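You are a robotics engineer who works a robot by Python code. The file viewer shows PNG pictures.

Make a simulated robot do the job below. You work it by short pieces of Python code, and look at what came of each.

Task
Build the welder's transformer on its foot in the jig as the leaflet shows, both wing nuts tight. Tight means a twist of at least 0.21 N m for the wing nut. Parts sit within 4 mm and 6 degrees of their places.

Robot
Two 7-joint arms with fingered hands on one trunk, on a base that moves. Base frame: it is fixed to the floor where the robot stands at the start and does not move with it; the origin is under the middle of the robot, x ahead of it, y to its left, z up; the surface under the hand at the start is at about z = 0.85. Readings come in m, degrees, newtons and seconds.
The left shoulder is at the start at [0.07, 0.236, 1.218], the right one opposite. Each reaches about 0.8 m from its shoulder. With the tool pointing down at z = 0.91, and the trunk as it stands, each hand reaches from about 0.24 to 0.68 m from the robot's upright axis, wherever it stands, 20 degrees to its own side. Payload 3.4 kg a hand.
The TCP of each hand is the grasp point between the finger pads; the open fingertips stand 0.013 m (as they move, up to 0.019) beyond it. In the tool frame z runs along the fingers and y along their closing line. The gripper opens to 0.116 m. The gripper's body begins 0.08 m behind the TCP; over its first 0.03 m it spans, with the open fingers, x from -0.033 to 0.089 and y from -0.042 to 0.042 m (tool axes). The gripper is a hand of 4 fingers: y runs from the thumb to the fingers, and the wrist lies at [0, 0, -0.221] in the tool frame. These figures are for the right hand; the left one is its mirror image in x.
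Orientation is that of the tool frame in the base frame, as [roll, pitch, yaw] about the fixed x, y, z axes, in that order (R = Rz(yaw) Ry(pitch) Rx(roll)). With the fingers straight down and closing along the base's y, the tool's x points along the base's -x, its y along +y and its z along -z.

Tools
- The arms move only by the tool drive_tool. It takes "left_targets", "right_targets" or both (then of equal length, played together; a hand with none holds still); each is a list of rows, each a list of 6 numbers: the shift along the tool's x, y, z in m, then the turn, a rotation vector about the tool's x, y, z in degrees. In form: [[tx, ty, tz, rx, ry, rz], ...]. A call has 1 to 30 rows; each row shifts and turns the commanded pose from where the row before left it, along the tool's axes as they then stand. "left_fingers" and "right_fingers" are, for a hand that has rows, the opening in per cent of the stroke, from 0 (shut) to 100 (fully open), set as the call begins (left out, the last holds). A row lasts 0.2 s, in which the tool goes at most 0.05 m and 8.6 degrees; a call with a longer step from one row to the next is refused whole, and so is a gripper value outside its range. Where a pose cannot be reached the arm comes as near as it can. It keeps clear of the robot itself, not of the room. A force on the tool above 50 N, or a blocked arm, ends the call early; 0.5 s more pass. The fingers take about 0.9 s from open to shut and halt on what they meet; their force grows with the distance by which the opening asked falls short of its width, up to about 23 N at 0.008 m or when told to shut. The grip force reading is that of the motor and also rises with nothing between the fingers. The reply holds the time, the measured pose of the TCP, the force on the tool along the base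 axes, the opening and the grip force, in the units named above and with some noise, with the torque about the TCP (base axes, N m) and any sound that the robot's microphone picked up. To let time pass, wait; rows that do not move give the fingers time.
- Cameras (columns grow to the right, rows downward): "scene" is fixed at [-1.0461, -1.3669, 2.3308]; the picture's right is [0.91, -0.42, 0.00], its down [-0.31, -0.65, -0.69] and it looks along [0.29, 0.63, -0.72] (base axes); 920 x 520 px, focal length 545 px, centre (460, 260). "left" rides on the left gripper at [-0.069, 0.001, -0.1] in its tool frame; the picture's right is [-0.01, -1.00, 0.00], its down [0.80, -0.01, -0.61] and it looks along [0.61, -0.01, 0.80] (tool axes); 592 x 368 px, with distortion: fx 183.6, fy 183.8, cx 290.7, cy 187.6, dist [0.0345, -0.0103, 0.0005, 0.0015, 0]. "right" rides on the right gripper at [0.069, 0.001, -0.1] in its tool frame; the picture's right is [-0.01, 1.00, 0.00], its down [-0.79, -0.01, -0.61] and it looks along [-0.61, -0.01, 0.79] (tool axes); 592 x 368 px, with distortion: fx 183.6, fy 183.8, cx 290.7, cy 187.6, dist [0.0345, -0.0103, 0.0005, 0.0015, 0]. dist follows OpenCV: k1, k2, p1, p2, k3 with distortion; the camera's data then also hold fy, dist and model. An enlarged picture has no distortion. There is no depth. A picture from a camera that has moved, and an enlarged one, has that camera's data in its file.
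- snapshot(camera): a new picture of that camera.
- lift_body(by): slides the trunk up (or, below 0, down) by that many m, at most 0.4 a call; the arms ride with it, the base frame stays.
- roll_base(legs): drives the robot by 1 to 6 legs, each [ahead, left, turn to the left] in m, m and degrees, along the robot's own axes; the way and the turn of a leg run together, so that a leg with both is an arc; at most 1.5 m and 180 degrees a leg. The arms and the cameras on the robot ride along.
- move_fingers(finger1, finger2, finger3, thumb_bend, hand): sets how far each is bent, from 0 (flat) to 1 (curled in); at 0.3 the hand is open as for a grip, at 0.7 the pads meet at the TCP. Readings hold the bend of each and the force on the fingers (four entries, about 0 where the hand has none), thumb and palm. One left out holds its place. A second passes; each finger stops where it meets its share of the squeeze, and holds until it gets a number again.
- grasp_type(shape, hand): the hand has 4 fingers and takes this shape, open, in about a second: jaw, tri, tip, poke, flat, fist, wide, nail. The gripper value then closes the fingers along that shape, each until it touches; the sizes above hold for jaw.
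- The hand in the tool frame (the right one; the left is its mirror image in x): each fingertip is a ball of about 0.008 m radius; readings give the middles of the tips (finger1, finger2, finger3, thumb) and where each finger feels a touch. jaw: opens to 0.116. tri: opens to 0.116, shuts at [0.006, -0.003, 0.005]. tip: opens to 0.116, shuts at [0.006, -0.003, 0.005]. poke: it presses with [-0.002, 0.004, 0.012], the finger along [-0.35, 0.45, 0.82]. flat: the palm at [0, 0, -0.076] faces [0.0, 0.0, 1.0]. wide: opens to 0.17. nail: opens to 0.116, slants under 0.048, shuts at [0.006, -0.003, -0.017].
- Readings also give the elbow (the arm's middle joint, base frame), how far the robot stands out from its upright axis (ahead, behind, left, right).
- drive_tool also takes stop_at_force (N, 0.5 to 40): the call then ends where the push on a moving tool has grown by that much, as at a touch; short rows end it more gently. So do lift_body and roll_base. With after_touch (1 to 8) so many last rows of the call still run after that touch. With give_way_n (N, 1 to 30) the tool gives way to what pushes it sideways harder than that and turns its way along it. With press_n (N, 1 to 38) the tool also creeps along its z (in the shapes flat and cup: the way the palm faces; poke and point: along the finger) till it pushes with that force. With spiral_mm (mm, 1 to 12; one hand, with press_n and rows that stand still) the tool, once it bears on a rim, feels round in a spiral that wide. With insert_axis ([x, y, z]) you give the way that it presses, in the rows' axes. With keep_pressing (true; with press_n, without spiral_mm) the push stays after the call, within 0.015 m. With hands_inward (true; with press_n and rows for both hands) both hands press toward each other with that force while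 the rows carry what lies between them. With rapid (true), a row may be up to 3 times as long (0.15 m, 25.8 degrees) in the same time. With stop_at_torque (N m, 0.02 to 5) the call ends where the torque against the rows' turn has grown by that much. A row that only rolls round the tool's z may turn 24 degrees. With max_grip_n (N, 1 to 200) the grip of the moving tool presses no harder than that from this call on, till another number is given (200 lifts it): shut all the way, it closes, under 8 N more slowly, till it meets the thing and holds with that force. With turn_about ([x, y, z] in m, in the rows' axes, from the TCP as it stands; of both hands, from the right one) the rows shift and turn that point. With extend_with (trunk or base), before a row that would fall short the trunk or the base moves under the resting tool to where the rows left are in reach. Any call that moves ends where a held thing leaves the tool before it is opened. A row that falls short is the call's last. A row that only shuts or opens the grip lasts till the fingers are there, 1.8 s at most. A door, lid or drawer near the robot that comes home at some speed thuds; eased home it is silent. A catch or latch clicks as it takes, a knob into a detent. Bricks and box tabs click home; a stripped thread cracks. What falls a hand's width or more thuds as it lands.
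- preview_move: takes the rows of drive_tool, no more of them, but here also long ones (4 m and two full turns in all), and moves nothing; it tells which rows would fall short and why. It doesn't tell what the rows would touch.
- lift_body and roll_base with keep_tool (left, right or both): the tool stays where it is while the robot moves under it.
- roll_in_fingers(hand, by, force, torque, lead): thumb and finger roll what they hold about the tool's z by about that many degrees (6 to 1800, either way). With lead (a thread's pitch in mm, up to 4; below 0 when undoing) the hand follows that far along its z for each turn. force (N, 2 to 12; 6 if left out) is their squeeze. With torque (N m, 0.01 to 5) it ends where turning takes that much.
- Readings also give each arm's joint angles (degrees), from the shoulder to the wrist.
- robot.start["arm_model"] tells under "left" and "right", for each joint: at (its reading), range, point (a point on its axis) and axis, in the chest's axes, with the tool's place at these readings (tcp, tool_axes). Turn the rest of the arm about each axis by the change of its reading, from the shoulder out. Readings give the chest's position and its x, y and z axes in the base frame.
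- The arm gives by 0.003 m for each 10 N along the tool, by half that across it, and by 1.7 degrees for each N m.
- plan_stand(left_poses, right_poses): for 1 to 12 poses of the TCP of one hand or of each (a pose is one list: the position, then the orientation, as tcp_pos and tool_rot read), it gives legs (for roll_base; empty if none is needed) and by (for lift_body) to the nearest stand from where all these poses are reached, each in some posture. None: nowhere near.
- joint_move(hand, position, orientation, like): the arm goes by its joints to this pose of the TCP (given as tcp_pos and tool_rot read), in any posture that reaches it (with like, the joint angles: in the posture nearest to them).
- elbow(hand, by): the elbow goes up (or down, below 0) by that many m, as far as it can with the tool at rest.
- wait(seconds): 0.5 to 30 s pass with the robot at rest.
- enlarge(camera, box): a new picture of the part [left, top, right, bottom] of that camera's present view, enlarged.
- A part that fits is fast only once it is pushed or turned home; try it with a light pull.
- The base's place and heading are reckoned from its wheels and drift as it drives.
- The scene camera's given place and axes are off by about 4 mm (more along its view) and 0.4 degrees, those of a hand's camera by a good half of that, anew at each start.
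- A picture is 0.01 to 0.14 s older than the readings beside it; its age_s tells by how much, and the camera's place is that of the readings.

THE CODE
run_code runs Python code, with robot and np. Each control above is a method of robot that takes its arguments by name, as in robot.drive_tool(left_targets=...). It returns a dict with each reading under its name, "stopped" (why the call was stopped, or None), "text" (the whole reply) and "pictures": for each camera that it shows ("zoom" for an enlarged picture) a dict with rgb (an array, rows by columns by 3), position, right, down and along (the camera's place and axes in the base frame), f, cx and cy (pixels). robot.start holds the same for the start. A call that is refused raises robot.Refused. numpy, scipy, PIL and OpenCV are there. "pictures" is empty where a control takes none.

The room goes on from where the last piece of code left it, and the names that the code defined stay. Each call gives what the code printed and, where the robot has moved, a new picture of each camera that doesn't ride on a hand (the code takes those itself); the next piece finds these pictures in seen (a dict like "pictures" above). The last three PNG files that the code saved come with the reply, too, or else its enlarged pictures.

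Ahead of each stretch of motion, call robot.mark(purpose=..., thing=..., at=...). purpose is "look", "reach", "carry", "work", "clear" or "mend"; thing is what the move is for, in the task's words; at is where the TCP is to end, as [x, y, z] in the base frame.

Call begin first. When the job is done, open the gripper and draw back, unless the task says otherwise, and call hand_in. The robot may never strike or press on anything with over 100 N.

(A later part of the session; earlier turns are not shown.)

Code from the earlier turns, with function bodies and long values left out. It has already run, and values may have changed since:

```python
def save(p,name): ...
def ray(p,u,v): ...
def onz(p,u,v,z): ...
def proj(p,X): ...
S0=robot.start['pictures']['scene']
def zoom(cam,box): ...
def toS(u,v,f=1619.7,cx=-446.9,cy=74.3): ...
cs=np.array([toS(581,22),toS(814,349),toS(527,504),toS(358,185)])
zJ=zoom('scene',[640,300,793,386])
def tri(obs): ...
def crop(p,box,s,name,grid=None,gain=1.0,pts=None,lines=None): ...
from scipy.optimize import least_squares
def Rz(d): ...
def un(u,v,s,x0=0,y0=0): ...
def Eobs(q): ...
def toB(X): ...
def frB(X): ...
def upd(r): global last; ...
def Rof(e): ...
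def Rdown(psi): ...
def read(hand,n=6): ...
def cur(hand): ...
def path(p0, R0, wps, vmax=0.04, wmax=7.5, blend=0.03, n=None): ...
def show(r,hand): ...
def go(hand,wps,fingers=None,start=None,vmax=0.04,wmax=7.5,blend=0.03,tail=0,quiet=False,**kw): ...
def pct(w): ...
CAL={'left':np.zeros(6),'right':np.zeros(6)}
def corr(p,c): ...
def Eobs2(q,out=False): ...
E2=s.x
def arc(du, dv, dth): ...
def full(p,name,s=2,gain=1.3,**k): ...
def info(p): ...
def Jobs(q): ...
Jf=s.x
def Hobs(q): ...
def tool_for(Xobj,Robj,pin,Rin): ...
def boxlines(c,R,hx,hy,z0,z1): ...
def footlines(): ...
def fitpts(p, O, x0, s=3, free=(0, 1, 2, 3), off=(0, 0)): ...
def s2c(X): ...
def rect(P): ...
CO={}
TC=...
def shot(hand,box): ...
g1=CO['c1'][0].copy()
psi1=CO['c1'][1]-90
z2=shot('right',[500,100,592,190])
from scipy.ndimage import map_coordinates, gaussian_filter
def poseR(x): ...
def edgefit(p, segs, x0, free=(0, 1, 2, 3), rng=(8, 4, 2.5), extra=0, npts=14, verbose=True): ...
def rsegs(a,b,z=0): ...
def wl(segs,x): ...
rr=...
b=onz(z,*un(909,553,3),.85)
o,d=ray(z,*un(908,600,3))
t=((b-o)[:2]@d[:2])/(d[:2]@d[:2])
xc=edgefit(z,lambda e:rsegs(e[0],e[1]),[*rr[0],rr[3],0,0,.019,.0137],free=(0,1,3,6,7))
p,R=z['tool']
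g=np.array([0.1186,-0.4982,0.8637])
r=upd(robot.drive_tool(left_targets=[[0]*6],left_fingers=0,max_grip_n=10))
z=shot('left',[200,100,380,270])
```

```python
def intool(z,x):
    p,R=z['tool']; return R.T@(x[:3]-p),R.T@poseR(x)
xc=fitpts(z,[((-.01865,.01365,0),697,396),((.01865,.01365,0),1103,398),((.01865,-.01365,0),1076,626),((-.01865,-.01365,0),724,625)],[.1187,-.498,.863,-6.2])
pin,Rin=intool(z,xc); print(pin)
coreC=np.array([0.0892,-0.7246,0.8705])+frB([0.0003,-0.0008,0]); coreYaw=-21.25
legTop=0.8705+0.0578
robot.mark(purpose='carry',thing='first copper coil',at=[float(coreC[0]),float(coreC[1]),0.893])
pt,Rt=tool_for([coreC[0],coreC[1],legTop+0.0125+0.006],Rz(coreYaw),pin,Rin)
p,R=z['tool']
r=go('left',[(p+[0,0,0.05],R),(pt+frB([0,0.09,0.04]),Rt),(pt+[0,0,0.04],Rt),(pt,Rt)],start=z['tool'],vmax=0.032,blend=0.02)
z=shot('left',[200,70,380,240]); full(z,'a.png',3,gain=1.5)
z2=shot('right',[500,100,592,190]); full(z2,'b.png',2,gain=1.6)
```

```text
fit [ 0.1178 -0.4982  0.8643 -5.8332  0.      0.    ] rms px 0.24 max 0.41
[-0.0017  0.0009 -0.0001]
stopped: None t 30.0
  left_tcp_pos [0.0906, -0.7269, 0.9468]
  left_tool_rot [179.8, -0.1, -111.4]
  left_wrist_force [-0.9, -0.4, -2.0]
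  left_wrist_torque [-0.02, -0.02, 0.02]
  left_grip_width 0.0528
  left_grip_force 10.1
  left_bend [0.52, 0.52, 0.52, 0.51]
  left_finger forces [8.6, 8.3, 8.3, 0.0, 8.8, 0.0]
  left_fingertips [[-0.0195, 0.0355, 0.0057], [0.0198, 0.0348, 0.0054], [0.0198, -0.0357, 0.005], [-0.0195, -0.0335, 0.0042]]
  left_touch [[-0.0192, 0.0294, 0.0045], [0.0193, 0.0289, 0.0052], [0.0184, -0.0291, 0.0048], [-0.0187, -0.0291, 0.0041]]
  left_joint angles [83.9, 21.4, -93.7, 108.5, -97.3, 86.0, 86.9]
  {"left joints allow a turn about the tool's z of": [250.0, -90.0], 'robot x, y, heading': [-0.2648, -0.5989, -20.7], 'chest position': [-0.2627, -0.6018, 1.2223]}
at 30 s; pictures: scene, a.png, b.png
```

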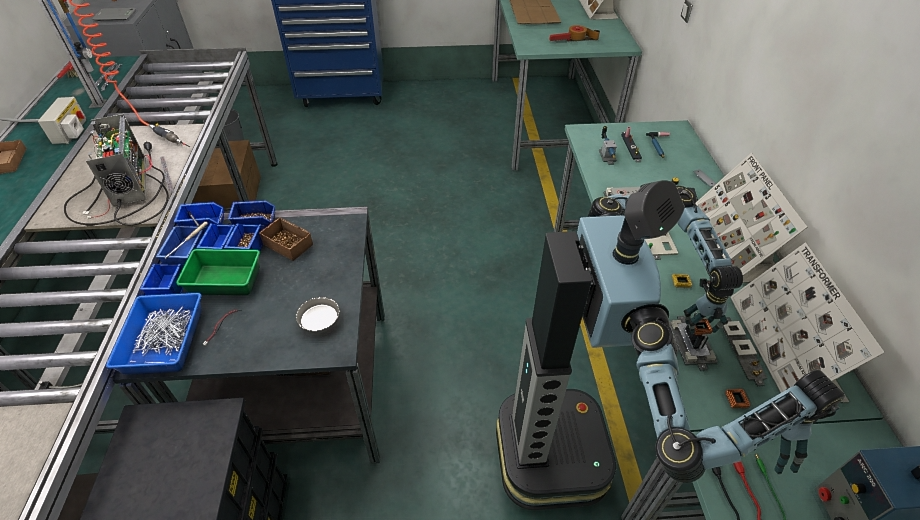

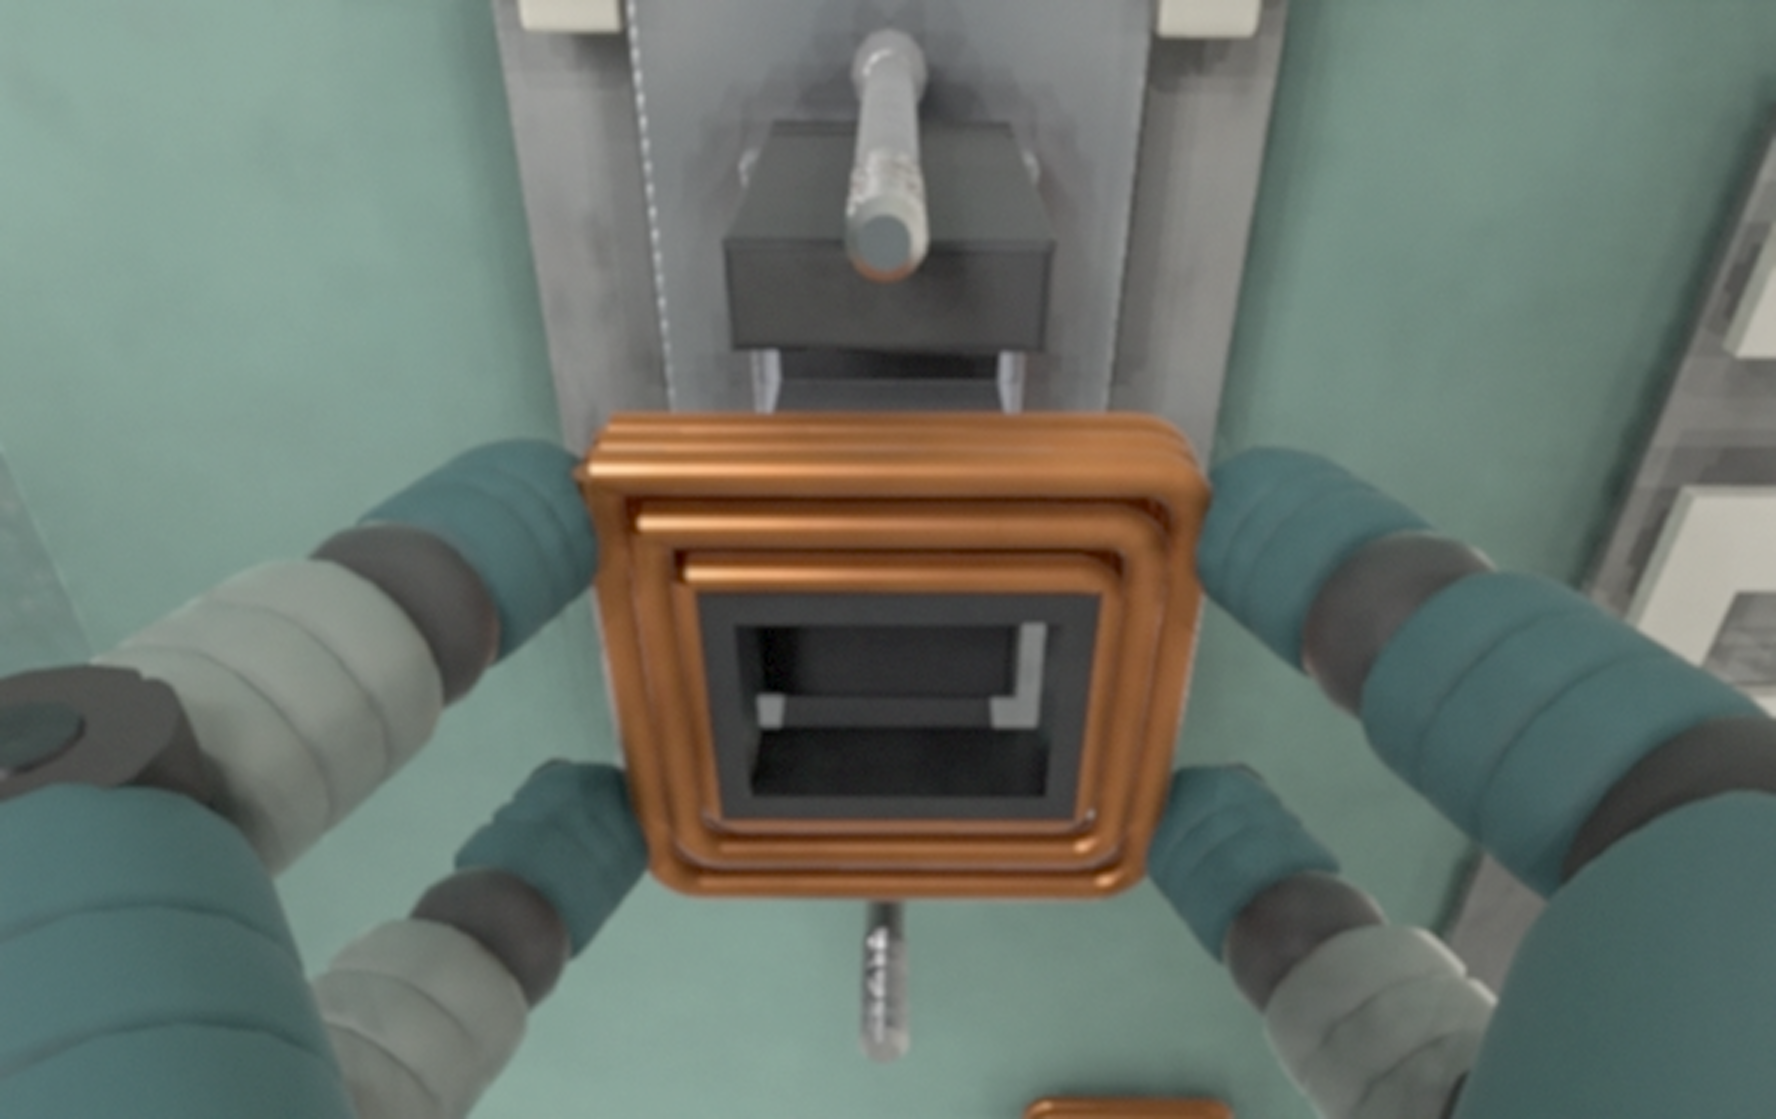

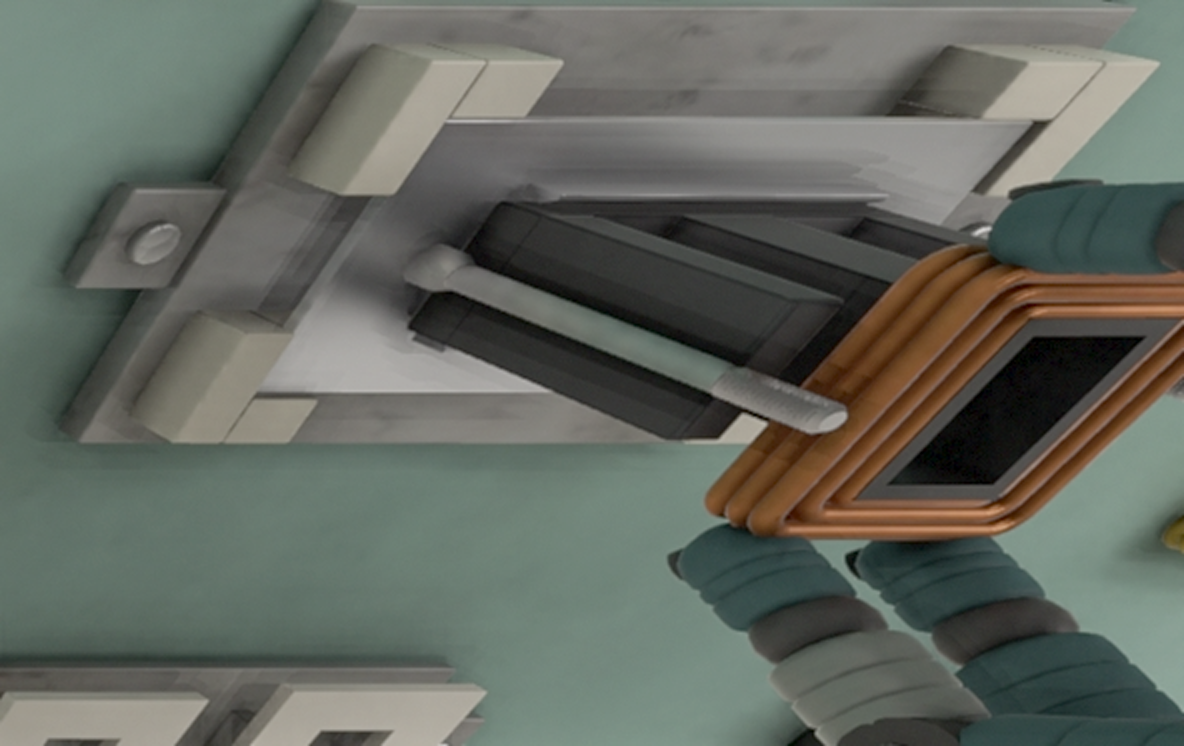

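```python
cT,cL,cH1,cY,cC,cWo,cH,cc=E2[5]/2,E2[4]/2,E2[6],E2[7],E2[8],E2[9],E2[10],E2[11]
xk=fitpts(z,[((-cT,cL,cH1),724,241),((cT,cL,cH1),1056,243),((-cT,cL,0),773,121),((cT,cL,0),1009,123),((-cT+cc,cWo+cc,cH),737,348),((cT-cc,cWo+cc,cH),1040,350),((cT-cc,-cC+cc,cH),1012,696)],[*coreC,coreYaw])
xj=fitpts(z,[((0,Sb,Sz),884,241),((0,-Sb,Sz),885,1043),((-Ba,Bs,Bz),521,30),((Ba,Bs,Bz),1254,37),((0,Sb,Fz+.005),890,70)],[*coreC[:2],.85,coreYaw])
xc=fitpts(z,[((-.01865,.01365,0),696,591),((.01865,.01365,0),1102,593),((.01865,-.01365,0),1075,821),((-.01865,-.01365,0),723,820),((-.01525,-.0104,-.0125),762,728),((.01525,-.0104,-.0125),1036,728)],[*coreC[:2],.947,coreYaw])
print('coil-core',toB(xc[:3]-xk[:3]),xc[3]-xk[3],'core-jig',toB(xk[:3]-xj[:3]))
# cross-check with the right camera
xk2=fitpts(z2,[((-cT,-cL,0),507,202),((cT,-cL,0),409,326),((-cT+cc,-cL+cc,cH),797,301),((cT-cc,-cL+cc,cH),683,441),((-cT+cc,-cWo-cc,cH),842,301),((cT-cc,-cWo-cc,cH),722,441)],[*coreC,coreYaw],s=2)
xc2=fitpts(z2,[((-.01865,-.01365,0),1027,319),((.01865,-.01365,0),857,499),((.01865,.01365,0),994,501),((-.01525,-.0104,0),1030,336),((-.01525,.0104,0),1146,337),((.01525,-.0104,0),886,484),((.01525,.0104,0),994,485)],[*coreC[:2],.947,coreYaw],s=2,free=(0,1,3))
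print('right:',toB(xc2[:3]-xk2[:3]))
```

```text
fit [  0.0892  -0.7256   0.8725 -20.9963   0.       0.    ] rms px 0.91 max 2.09
fit [  0.089   -0.7247   0.8491 -21.2384   0.       0.    ] rms px 0.84 max 1.45
fit [  0.0902  -0.7257   0.9456 -20.9582   0.       0.    ] rms px 0.34 max 0.60
coil-core [0.001  0.0003 0.0732] 0.03810819800800047 core-jig [ 0.0005 -0.0008  0.0234]
fit [  0.0854  -0.7289   0.8738 -21.2813   0.       0.    ] rms px 1.51 max 2.27
fit [  0.0851  -0.7326   0.947  -20.1087   0.       0.    ] rms px 0.81 max 1.58
right: [ 0.001  -0.0035  0.0732]
at 30 s; pictures: none, as the robot has not moved
```

```python
def joint(q,show=False):
    jx_=np.r_[q[0:4],0,0]; ka,kb,kyaw,t,l,H1,H,c,Wo,C=q[4:14]; cx=np.r_[q[14:20]]; ba,bb,ha,hb,ch=q[20:25]; dr=q[25:31]
    J=lambda *X:poseR(jx_)@np.array(X)+jx_[:3]
    K=lambda *X:J(*(Rz(kyaw)@np.array(X)+[ka,kb,Fz]))
    Cc=lambda *X:poseR(cx)@np.array(X)+cx[:3]
    A=[(K(-t,l,H1),724,241),(K(t,l,H1),1056,243),(K(-t,l,0),773,121),(K(t,l,0),1009,123),(K(-t+c,Wo+c,H),737,348),(K(t-c,Wo+c,H),1040,350),(K(t-c,-C+c,H),1012,696),
       (J(0,Sb,Sz),884,241),(J(0,-Sb,Sz),885,1043),(J(-Ba,Bs,Bz),521,30),(J(Ba,Bs,Bz),1254,37),
       (Cc(-ba,bb,0),696,591),(Cc(ba,bb,0),1102,593),(Cc(ba,-bb,0),1075,821),(Cc(-ba,-bb,0),723,820),(Cc(-ha,-hb,-ch),762,728),(Cc(ha,-hb,-ch),1036,728),(Cc(-ha,hb,0),736,625),(Cc(ha,hb,0),1063,624),(Cc(-ha,-hb,0),752,795),(Cc(ha,-hb,0),1046,796)]
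    B=[(K(-t,-l,0),507,202),(K(t,-l,0),409,326),(K(-t+c,-l+c,H),797,301),(K(t-c,-l+c,H),683,441),(K(-t+c,-Wo-c,H),842,301),(K(t-c,-Wo-c,H),722,441),
       (J(0,-Sb,Sz),830,419),(J(-Pa,-Pb,Pz),356,7),(J(Pa,-Pb,Pz),82,443),(J(-Ba,-Bb,Bz),434,60),(J(-Ba,Bb,Bz),1160,62),(J(Ba,-Bb,Bz),177,443),(J(-Bi,-Bb,Bz),343,194),(J(Bi,-Bb,Bz),250,334),(J(-Ba,-Bs,Bz),564,61),(J(-Ba,Bs,Bz),1028,62),(J(Ba,-Bs,Bz),290,443),
       (Cc(-ba,-bb,0),1027,319),(Cc(ba,-bb,0),857,499),(Cc(ba,bb,0),994,501),(Cc(-ha,-hb,0),1030,336),(Cc(-ha,hb,0),1146,337),(Cc(ha,-hb,0),886,484),(Cc(ha,hb,0),994,485)]
    res=[];pr=corr(z2,dr)
    for X,u,v in A: res+=list(proj(z,X)[0]-un(u,v,3))
    for X,u,v in B: res+=list(proj(pr,X)[0]-un(u,v,2))
    return np.r_[res,dr/np.array([.002]*3+[.15]*3),(t-cT)/.0003,(l-cL)/.0003,(c-.001)/.0002,(Wo-cWo)/.0003,(C-cC)/.0002,cx[4:]/.5]
s=least_squares(joint,np.r_[.089,-.7247,.85,-21.2,0,0,0,cT,cL,cH1,cH,cc,cWo,cC,.09,-.7257,.946,-21,0,0,.01865,.01365,.01525,.0104,.0125,np.zeros(6)],x_scale='jac');q=s.x
print(q[:4],'\ncore a,b,yaw,t,l,H1,H,c,Wo,C',q[4:14],'\ncoil',q[14:20],q[20:25],'\n',q[25:],s.fun.std(),np.abs(s.fun).max())
kc=Rz(q[3])@np.array([q[4],q[5],Fz])+q[:3]; print('coil-core',toB(q[14:17]-kc),q[17]-q[3]-q[6], 'tool',z['tool'][0])
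```

```text
[  0.0889  -0.7248   0.8492 -21.2278] 
core a,b,yaw,t,l,H1,H,c,Wo,C [ 0.0002 -0.0001 -0.1841  0.015   0.0391  0.0574  0.0593  0.0007  0.0296  0.0097] 
coil [  0.0898  -0.7268   0.9439 -20.7465   0.2322  -0.4088] [0.0188 0.0139 0.0155 0.0105 0.0122] 
 [ 0.0005  0.001  -0.0011  0.0522 -0.0625  0.0212] 0.7950176314550305 3.041833227229972
coil-core [ 0.0013 -0.0014  0.0743] 0.6654645105278272 tool [ 0.0906 -0.7275  0.9456]
at 30 s; pictures: none, as the robot has not moved
```

```python
cT,cL,cH1,cH,cc,cWo,cC=q[7:14]
p,R=z['tool']; d=frB([-0.0012,0.001,0]); R1=Rz(-0.45)@R
r=go('left',[(p+d+[0,0,-0.001],R1),(p+d+[0,0,-0.057],R1)],start=z['tool'],vmax=0.005,blend=0.0005,stop_at_force=4)
z=shot('left',[200,70,380,240]); full(z,'a.png',2,gain=1.5); print(z['tool'][0])
z2=shot('right',[500,100,592,190]); full(z2,'b.png',2,gain=1.6)
```

```text
stopped: stopped in row 13 (left hand): the force on the tool changed by as much as was asked; the commanded pose now lies on the row's line, as far along as the tool got t 33.1
  left_tcp_pos [0.088, -0.7249, 0.8955]
  left_tool_rot [179.8, -0.1, -111.9]
  left_wrist_force [-0.4, -0.6, -0.9]
  left_wrist_torque [-0.05, 0.03, -0.02]
  left_grip_width 0.0529
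  left_grip_force 9.7
  left_bend [0.52, 0.52, 0.52, 0.51]
  left_finger forces [9.0, 9.2, 9.1, 0.1, 8.8, 0.0]
  left_fingertips [[-0.0183, 0.034, 0.0049], [0.0198, 0.0348, 0.0054], [0.0198, -0.0357, 0.005], [-0.0195, -0.0335, 0.0042]]
  left_touch [[-0.0187, 0.0295, 0.0048], [0.0189, 0.0291, 0.0053], [0.019, -0.0293, 0.0052], [-0.0184, -0.0286, 0.0037]]
  left_joint angles [79.3, 20.8, -98.0, 106.1, -103.0, 81.4, 85.9]
  {"left joints allow a turn about the tool's z of": [260.0, -90.0], 'robot x, y, heading': [-0.2648, -0.5989, -20.7], 'chest position': [-0.2627, -0.6018, 1.2222], 'stopped in row 13 (left hand)': "the force on the tool changed by as much as was asked; the commanded pose now lies on the row's line, as far along as the tool got"}
[ 0.09  -0.726  0.895]
at 33 s; pictures: scene, a.png, b.png
```

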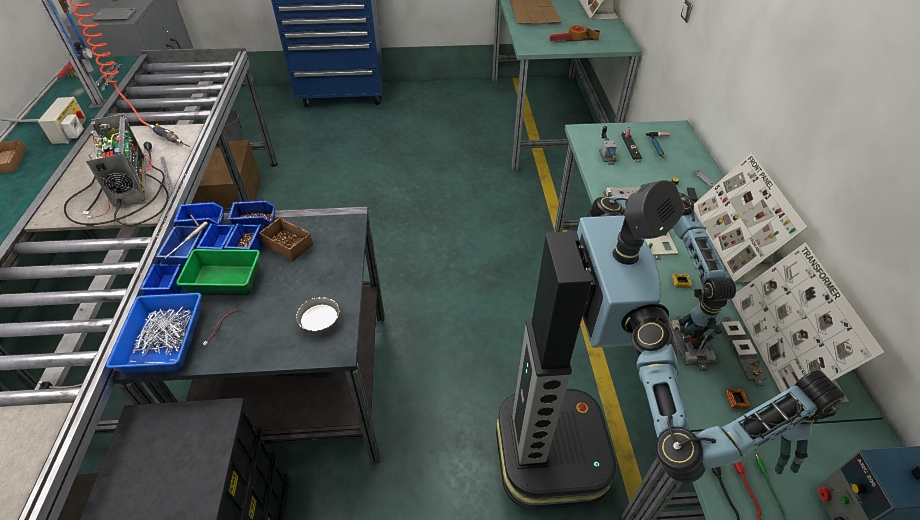

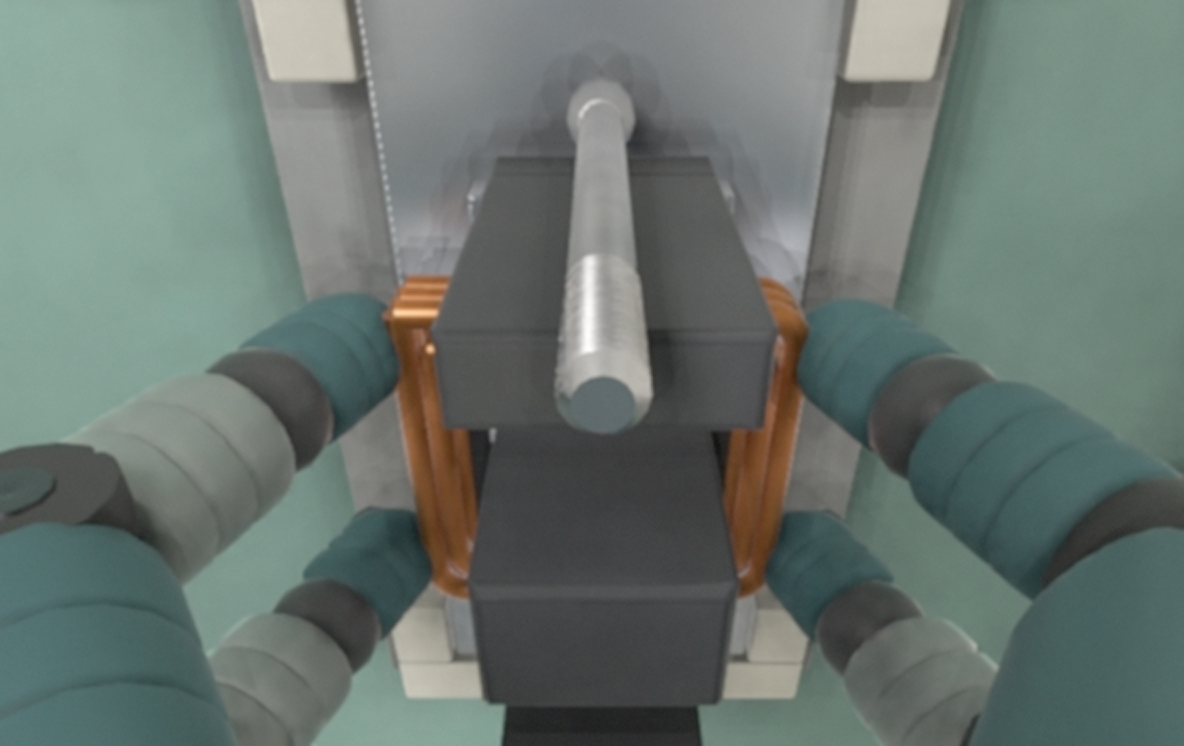

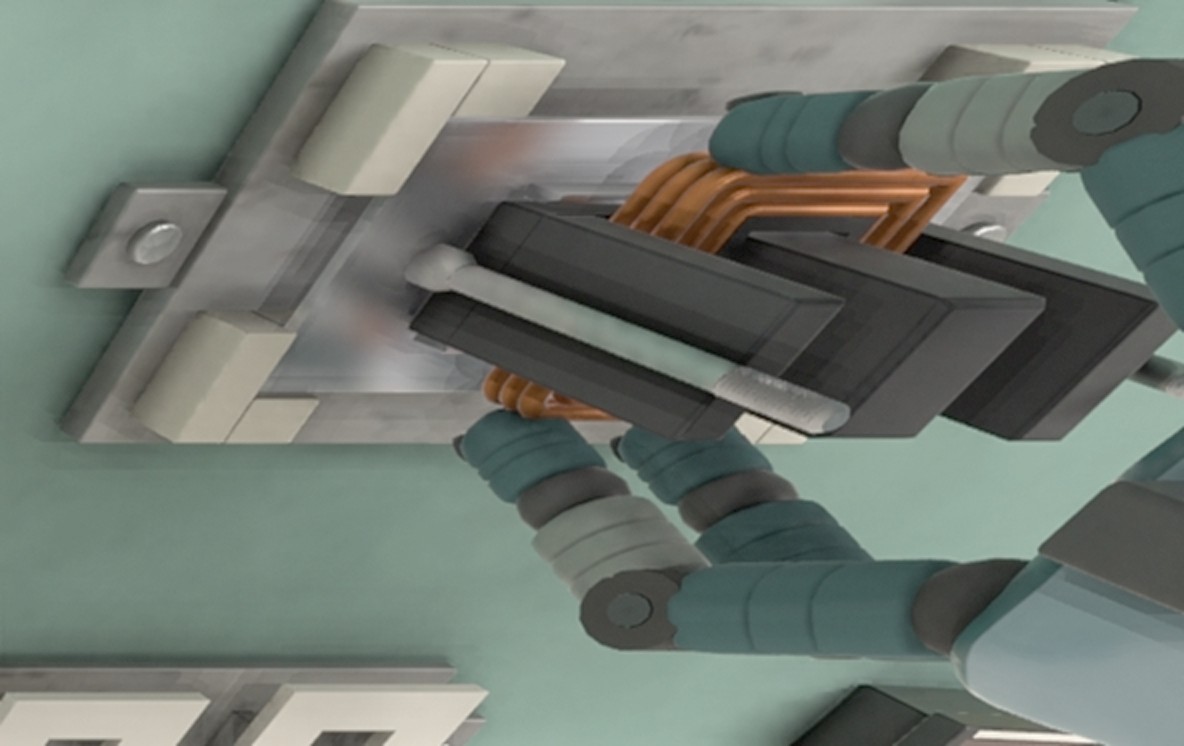

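```python
zS1=shot('left',[400,30,560,200]); full(zS1,'a.png',3,gain=1.2)
zS2=shot('right',[440,165,530,215]); full(zS2,'b.png',3,gain=1.2)
zS3=zoom('scene',[680,300,833,386]); crop(zS3,(220,90,560,520),3,'c.png')
```

```text
at 33 s; pictures: a.png, b.png, c.png
```

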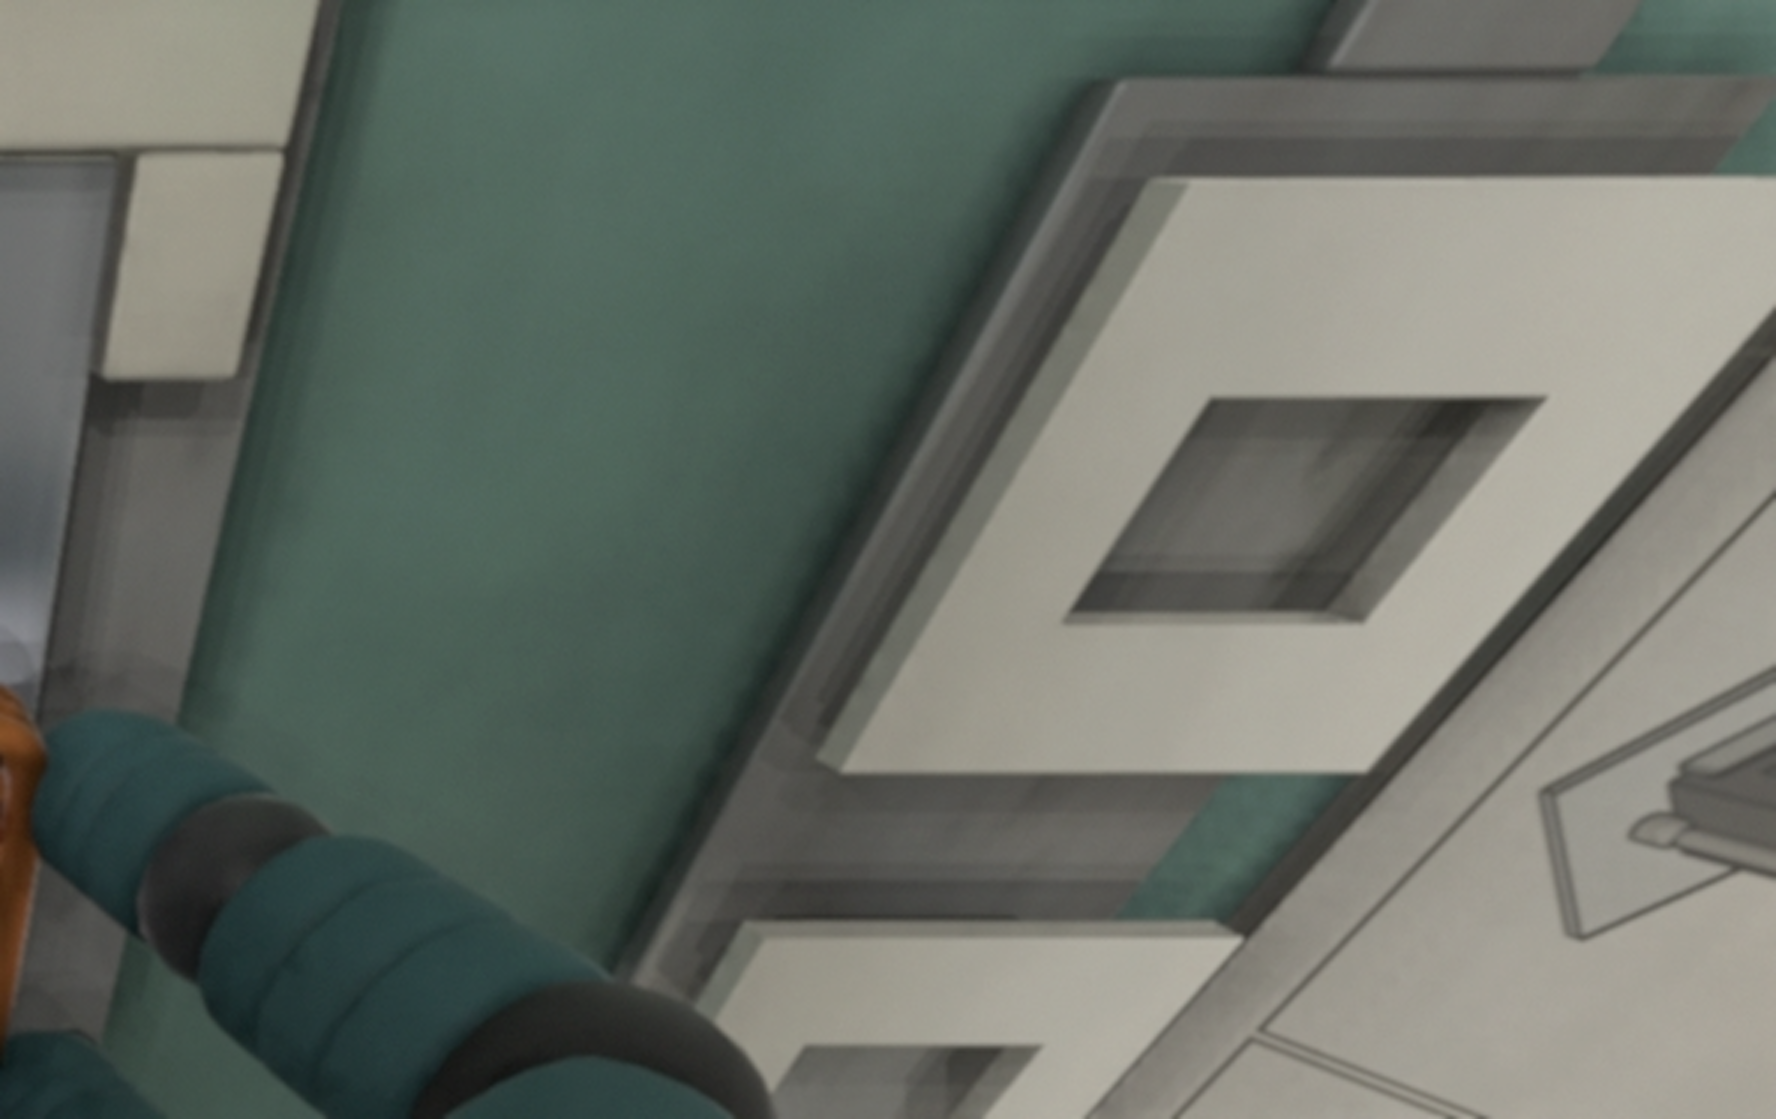

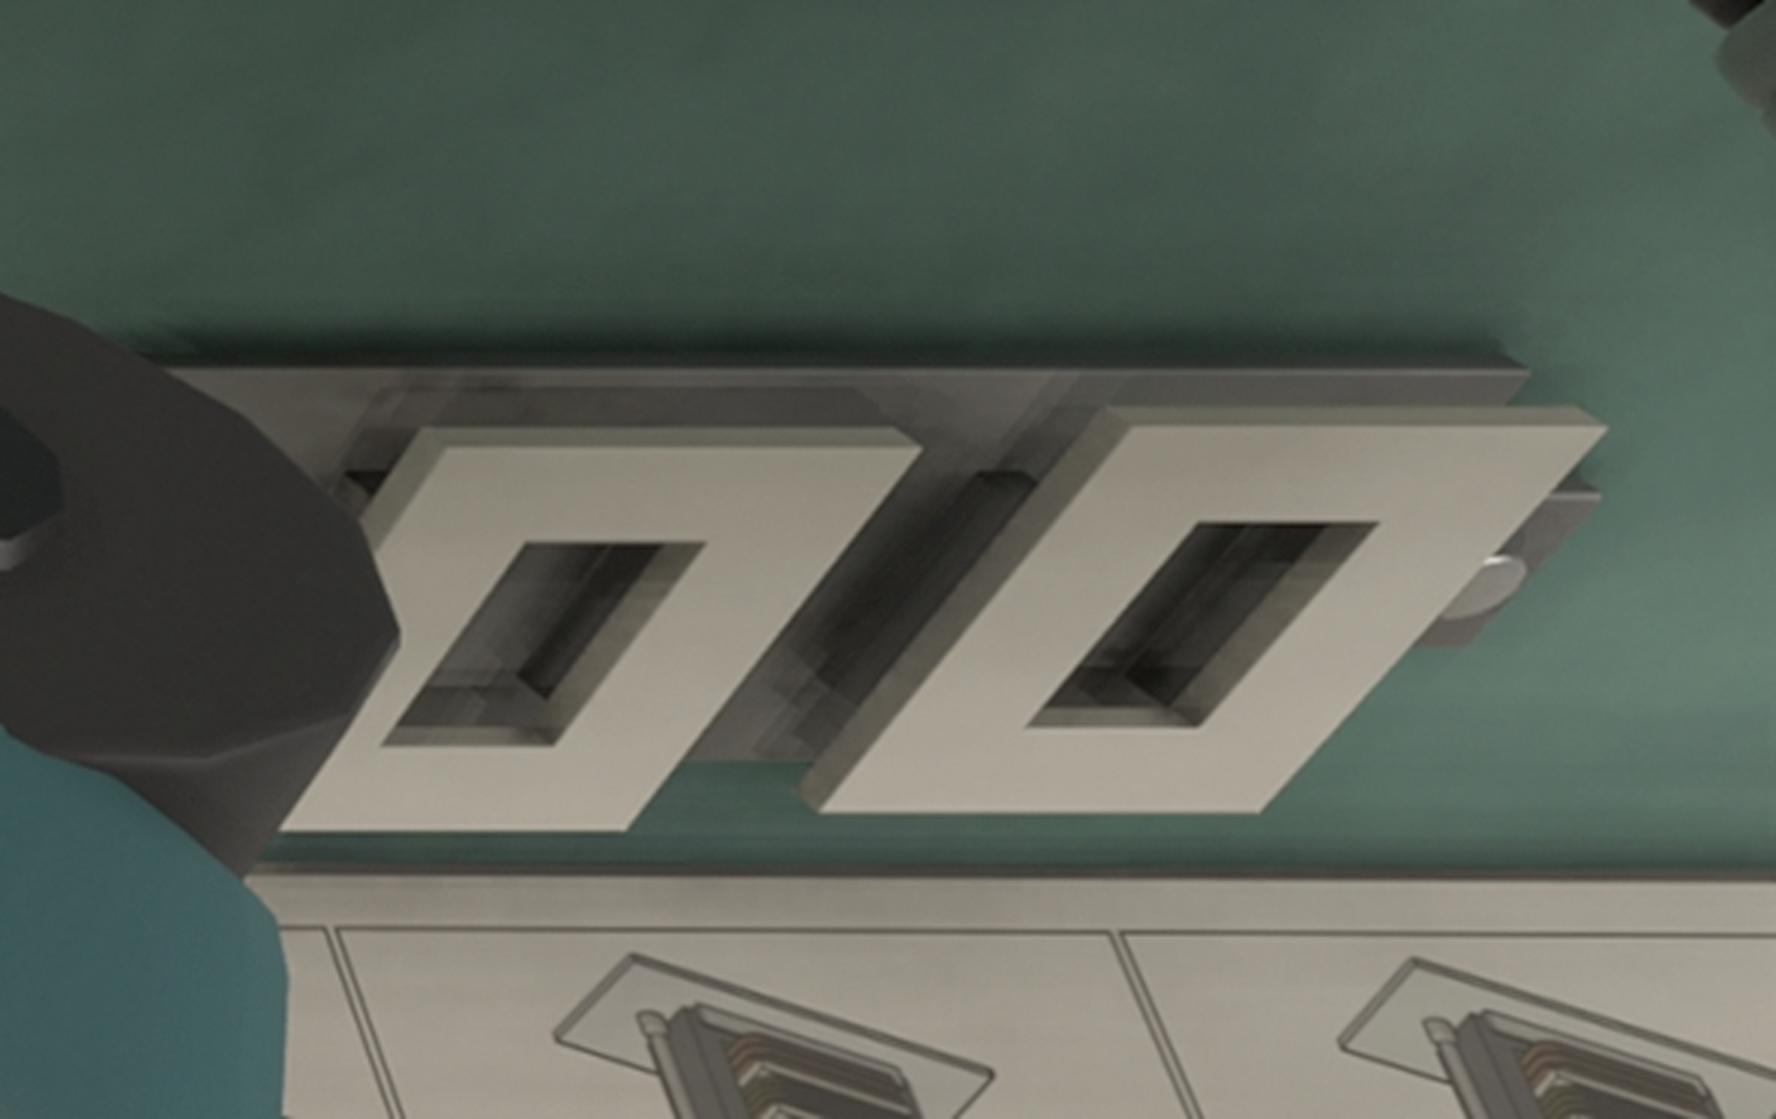

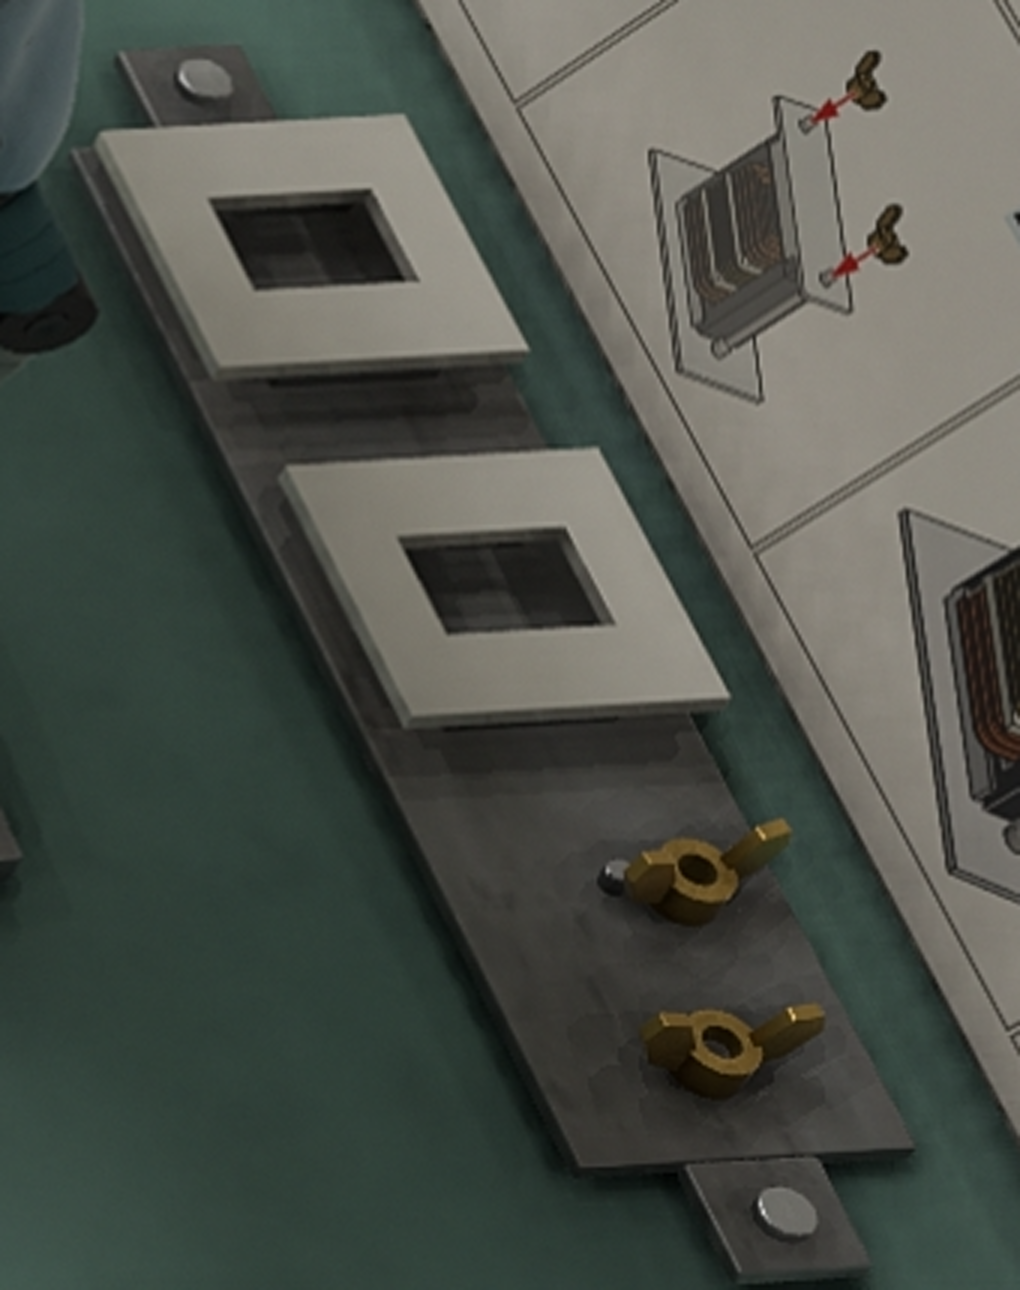

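```python
SC=dict(zJ); 
def scene_cur(p):
    q=dict(p);Rr=Rz(Jf[2]-Jf[37]);q['position']=s2c(p['position'])
    for k in('right','down','along'): q[k]=Rr@np.array(p[k])
    return q
zS3c=scene_cur(zS3)
def spobs(q):
    x1=np.r_[q[0:4],0,0];x2=np.r_[q[4:6],q[2],q[6],0,0];a,b,ha,hb,th=q[7:12];dl=q[12:18];dr=q[18:24]
    S1=lambda *X:poseR(x1)@np.array(X)+x1[:3];S2=lambda *X:poseR(x2)@np.array(X)+x2[:3]
    A=[(S1(-a,b,0),1189,180),(S1(-a,b,-th),1153,177),(S1(-a,-b,0),840,773),(S1(-a,-b,-th),815,757),(S1(a,-b,0),1368,773),(S1(-ha,hb,0),1211,397),(S1(ha,hb,0),1549,395),(S1(ha,-hb,0),1365,623),(S1(-ha,-hb,0),1061,624),
       (S2(-a,b,0),765,936),(S2(a,b,0),1246,936),(S2(a,b,-th),1217,919),(S2(-ha,hb,0),803,1045),(S2(ha,hb,0),1044,1045)]
    B=[(S1(-a,b,0),1609,426),(S1(-a,-b,0),1133,425),(S1(a,-b,0),819,812),(S1(a,b,0),1261,812),(S1(-a,b,-th),1579,406),(S1(-a,-b,-th),1106,405),(S1(-ha,hb,0),1382,520),(S1(-ha,-hb,0),1198,520),(S1(ha,-hb,0),1024,727),(S1(ha,hb,0),1201,726),
       (S2(-a,b,0),923,447),(S2(-a,-b,0),444,446),(S2(a,b,0),627,830),(S2(-ha,hb,0),708,541),(S2(-ha,-hb,0),526,541),(S2(ha,-hb,0),380,745),(S2(ha,hb,0),555,744)]
    S=[(S1(-a,b,0),100,131),(S1(a,b,0),405,114),(S1(a,-b,0),529,349),(S1(-a,-b,0),221,368),(S2(-a,b,0),285,466),(S2(a,b,0),599,447),(S2(a,-b,0),731,697),(S2(-a,-b,0),412,716)]
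    res=[];pl=corr(zS1,dl);pr=corr(zS2,dr)
    for X,u,v in A: res+=list(proj(pl,X)[0]-un(u,v,3))
    for X,u,v in B: res+=list(proj(pr,X)[0]-un(u,v,3))
    for X,u,v in S: res+=list(.5*(proj(zS3c,X)[0]-un(u,v,3,220,90)))
    sg=np.array([.0008]*3+[.1]*3)*2
    return np.r_[res,dl/sg,dr/sg]
s=least_squares(spobs,np.r_[.236,-.75,.868,-21,.21,-.81,-21,.029,.026,.0155,.0105,.003,np.zeros(12)],x_scale='jac');SP=s.x;print(SP[:7],SP[7:12],SP[12:],s.fun.std(),np.abs(s.fun).max())
print(toB(SP[:3]),toB([*SP[4:6],SP[2]]))
print('leaflet edge',toB(onz(zS2,*un(900,872,3),.85)),toB(onz(zS1,*un(1560,585,3),.85)))
# leaflet slope from its corners
zL=scene_cur(S0); 
for uv in cs: o,d=ray(zL,*uv); print(toB(o),toB(d))
```

```text
[  0.2444  -0.7458   0.8665 -21.132    0.2196  -0.8179 -21.0234] [0.0292 0.0271 0.0155 0.0106 0.0037] [-0.0004 -0.0003 -0.0005  0.0319 -0.0251 -0.0348  0.0008  0.0007 -0.0002 -0.0247  0.0208 -0.0014] 0.29148576725777897 0.9036681236227366
[ 0.4954 -0.6087  0.8665] [ 0.4982 -0.6849  0.8665]
leaflet edge [ 0.5485 -0.5988  0.85  ] [ 0.5518 -0.6216  0.85  ]
[-0.4902 -1.6307  2.3312] [ 0.5772  0.5636 -0.5909]
[-0.4902 -1.6307  2.3312] [ 0.6389  0.4005 -0.6568]
[-0.4902 -1.6307  2.3312] [ 0.5309  0.3809 -0.757 ]
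[-0.4902 -1.6307  2.3312] [ 0.4839  0.5409 -0.688 ]
at 33 s; pictures: none, as the robot has not moved
```

```python
p,R=z['tool']
o,d=ray(z2,*un(628,608,2)); o_=R.T@(o-p); d_=R.T@d; t=(0.030-o_[0])/d_[0]; print('knuckle',o_+t*d_)
robot.mark(purpose='clear',thing='first copper coil',at=[float(x) for x in p+[0,0,0.08]])
r=upd(robot.drive_tool(left_targets=[[0]*6],left_fingers=pct(0.071)))
gS=np.array([SP[0],SP[1],0.8697]); psiS=SP[3]-90
robot.mark(purpose='reach',thing='first spacer',at=[float(x) for x in gS])
wps=[(p+[0,0,0.082],R),(gS+frB([-0.02,0,0.095]),Rdown(psiS)),(gS+[0,0,0.035],Rdown(psiS))]
print(robot.preview_move(left_targets=path(p,R,wps,0.035,7.5,0.02))['text'])
r=go('left',wps,start=(p,R),vmax=0.032,blend=0.02)
z=shot('left',[200,80,380,240]); full(z,'a.png',3,gain=1.0); print(z['tool'][0])
z2=shot('right',[440,100,592,250]); full(z2,'b.png',3,gain=1.4)
```

```text
knuckle [ 0.03   -0.0482 -0.0419]
every row is in reach
left fingertips at the last pose, as now bent (base frame): [[0.211, -0.712, 0.901], [0.197, -0.748, 0.901], [0.277, -0.779, 0.901], [0.292, -0.744, 0.902]]
stopped: None t 36.6
  left_tcp_pos [0.242, -0.7461, 0.9066]
  left_tool_rot [179.9, -0.2, -111.3]
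  left_wrist_force [0.0, 0.6, -0.5]
  left_wrist_torque [-0.04, 0.0, -0.01]
  left_grip_width 0.0698
  left_grip_force 0.0
  left_bend [0.46, 0.46, 0.46, 0.47]
  left_finger forces [0.1, 0.0, 0.0, 0.0, 0.0, 0.0]
  left_fingertips [[-0.0196, 0.0425, 0.0046], [0.0185, 0.0426, 0.0048], [0.0191, -0.0439, 0.0047], [-0.0187, -0.0441, 0.0041]]
  left_joint angles [80.3, 15.4, -92.9, 71.7, -97.2, 81.6, 56.4]
  {"left joints allow a turn about the tool's z of": [220.0, -110.0], 'robot x, y, heading': [-0.2648, -0.5989, -20.7], 'chest position': [-0.2624, -0.602, 1.2223]}
[ 0.244  -0.7461  0.905 ]
at 37 s; pictures: scene, a.png, b.png
```

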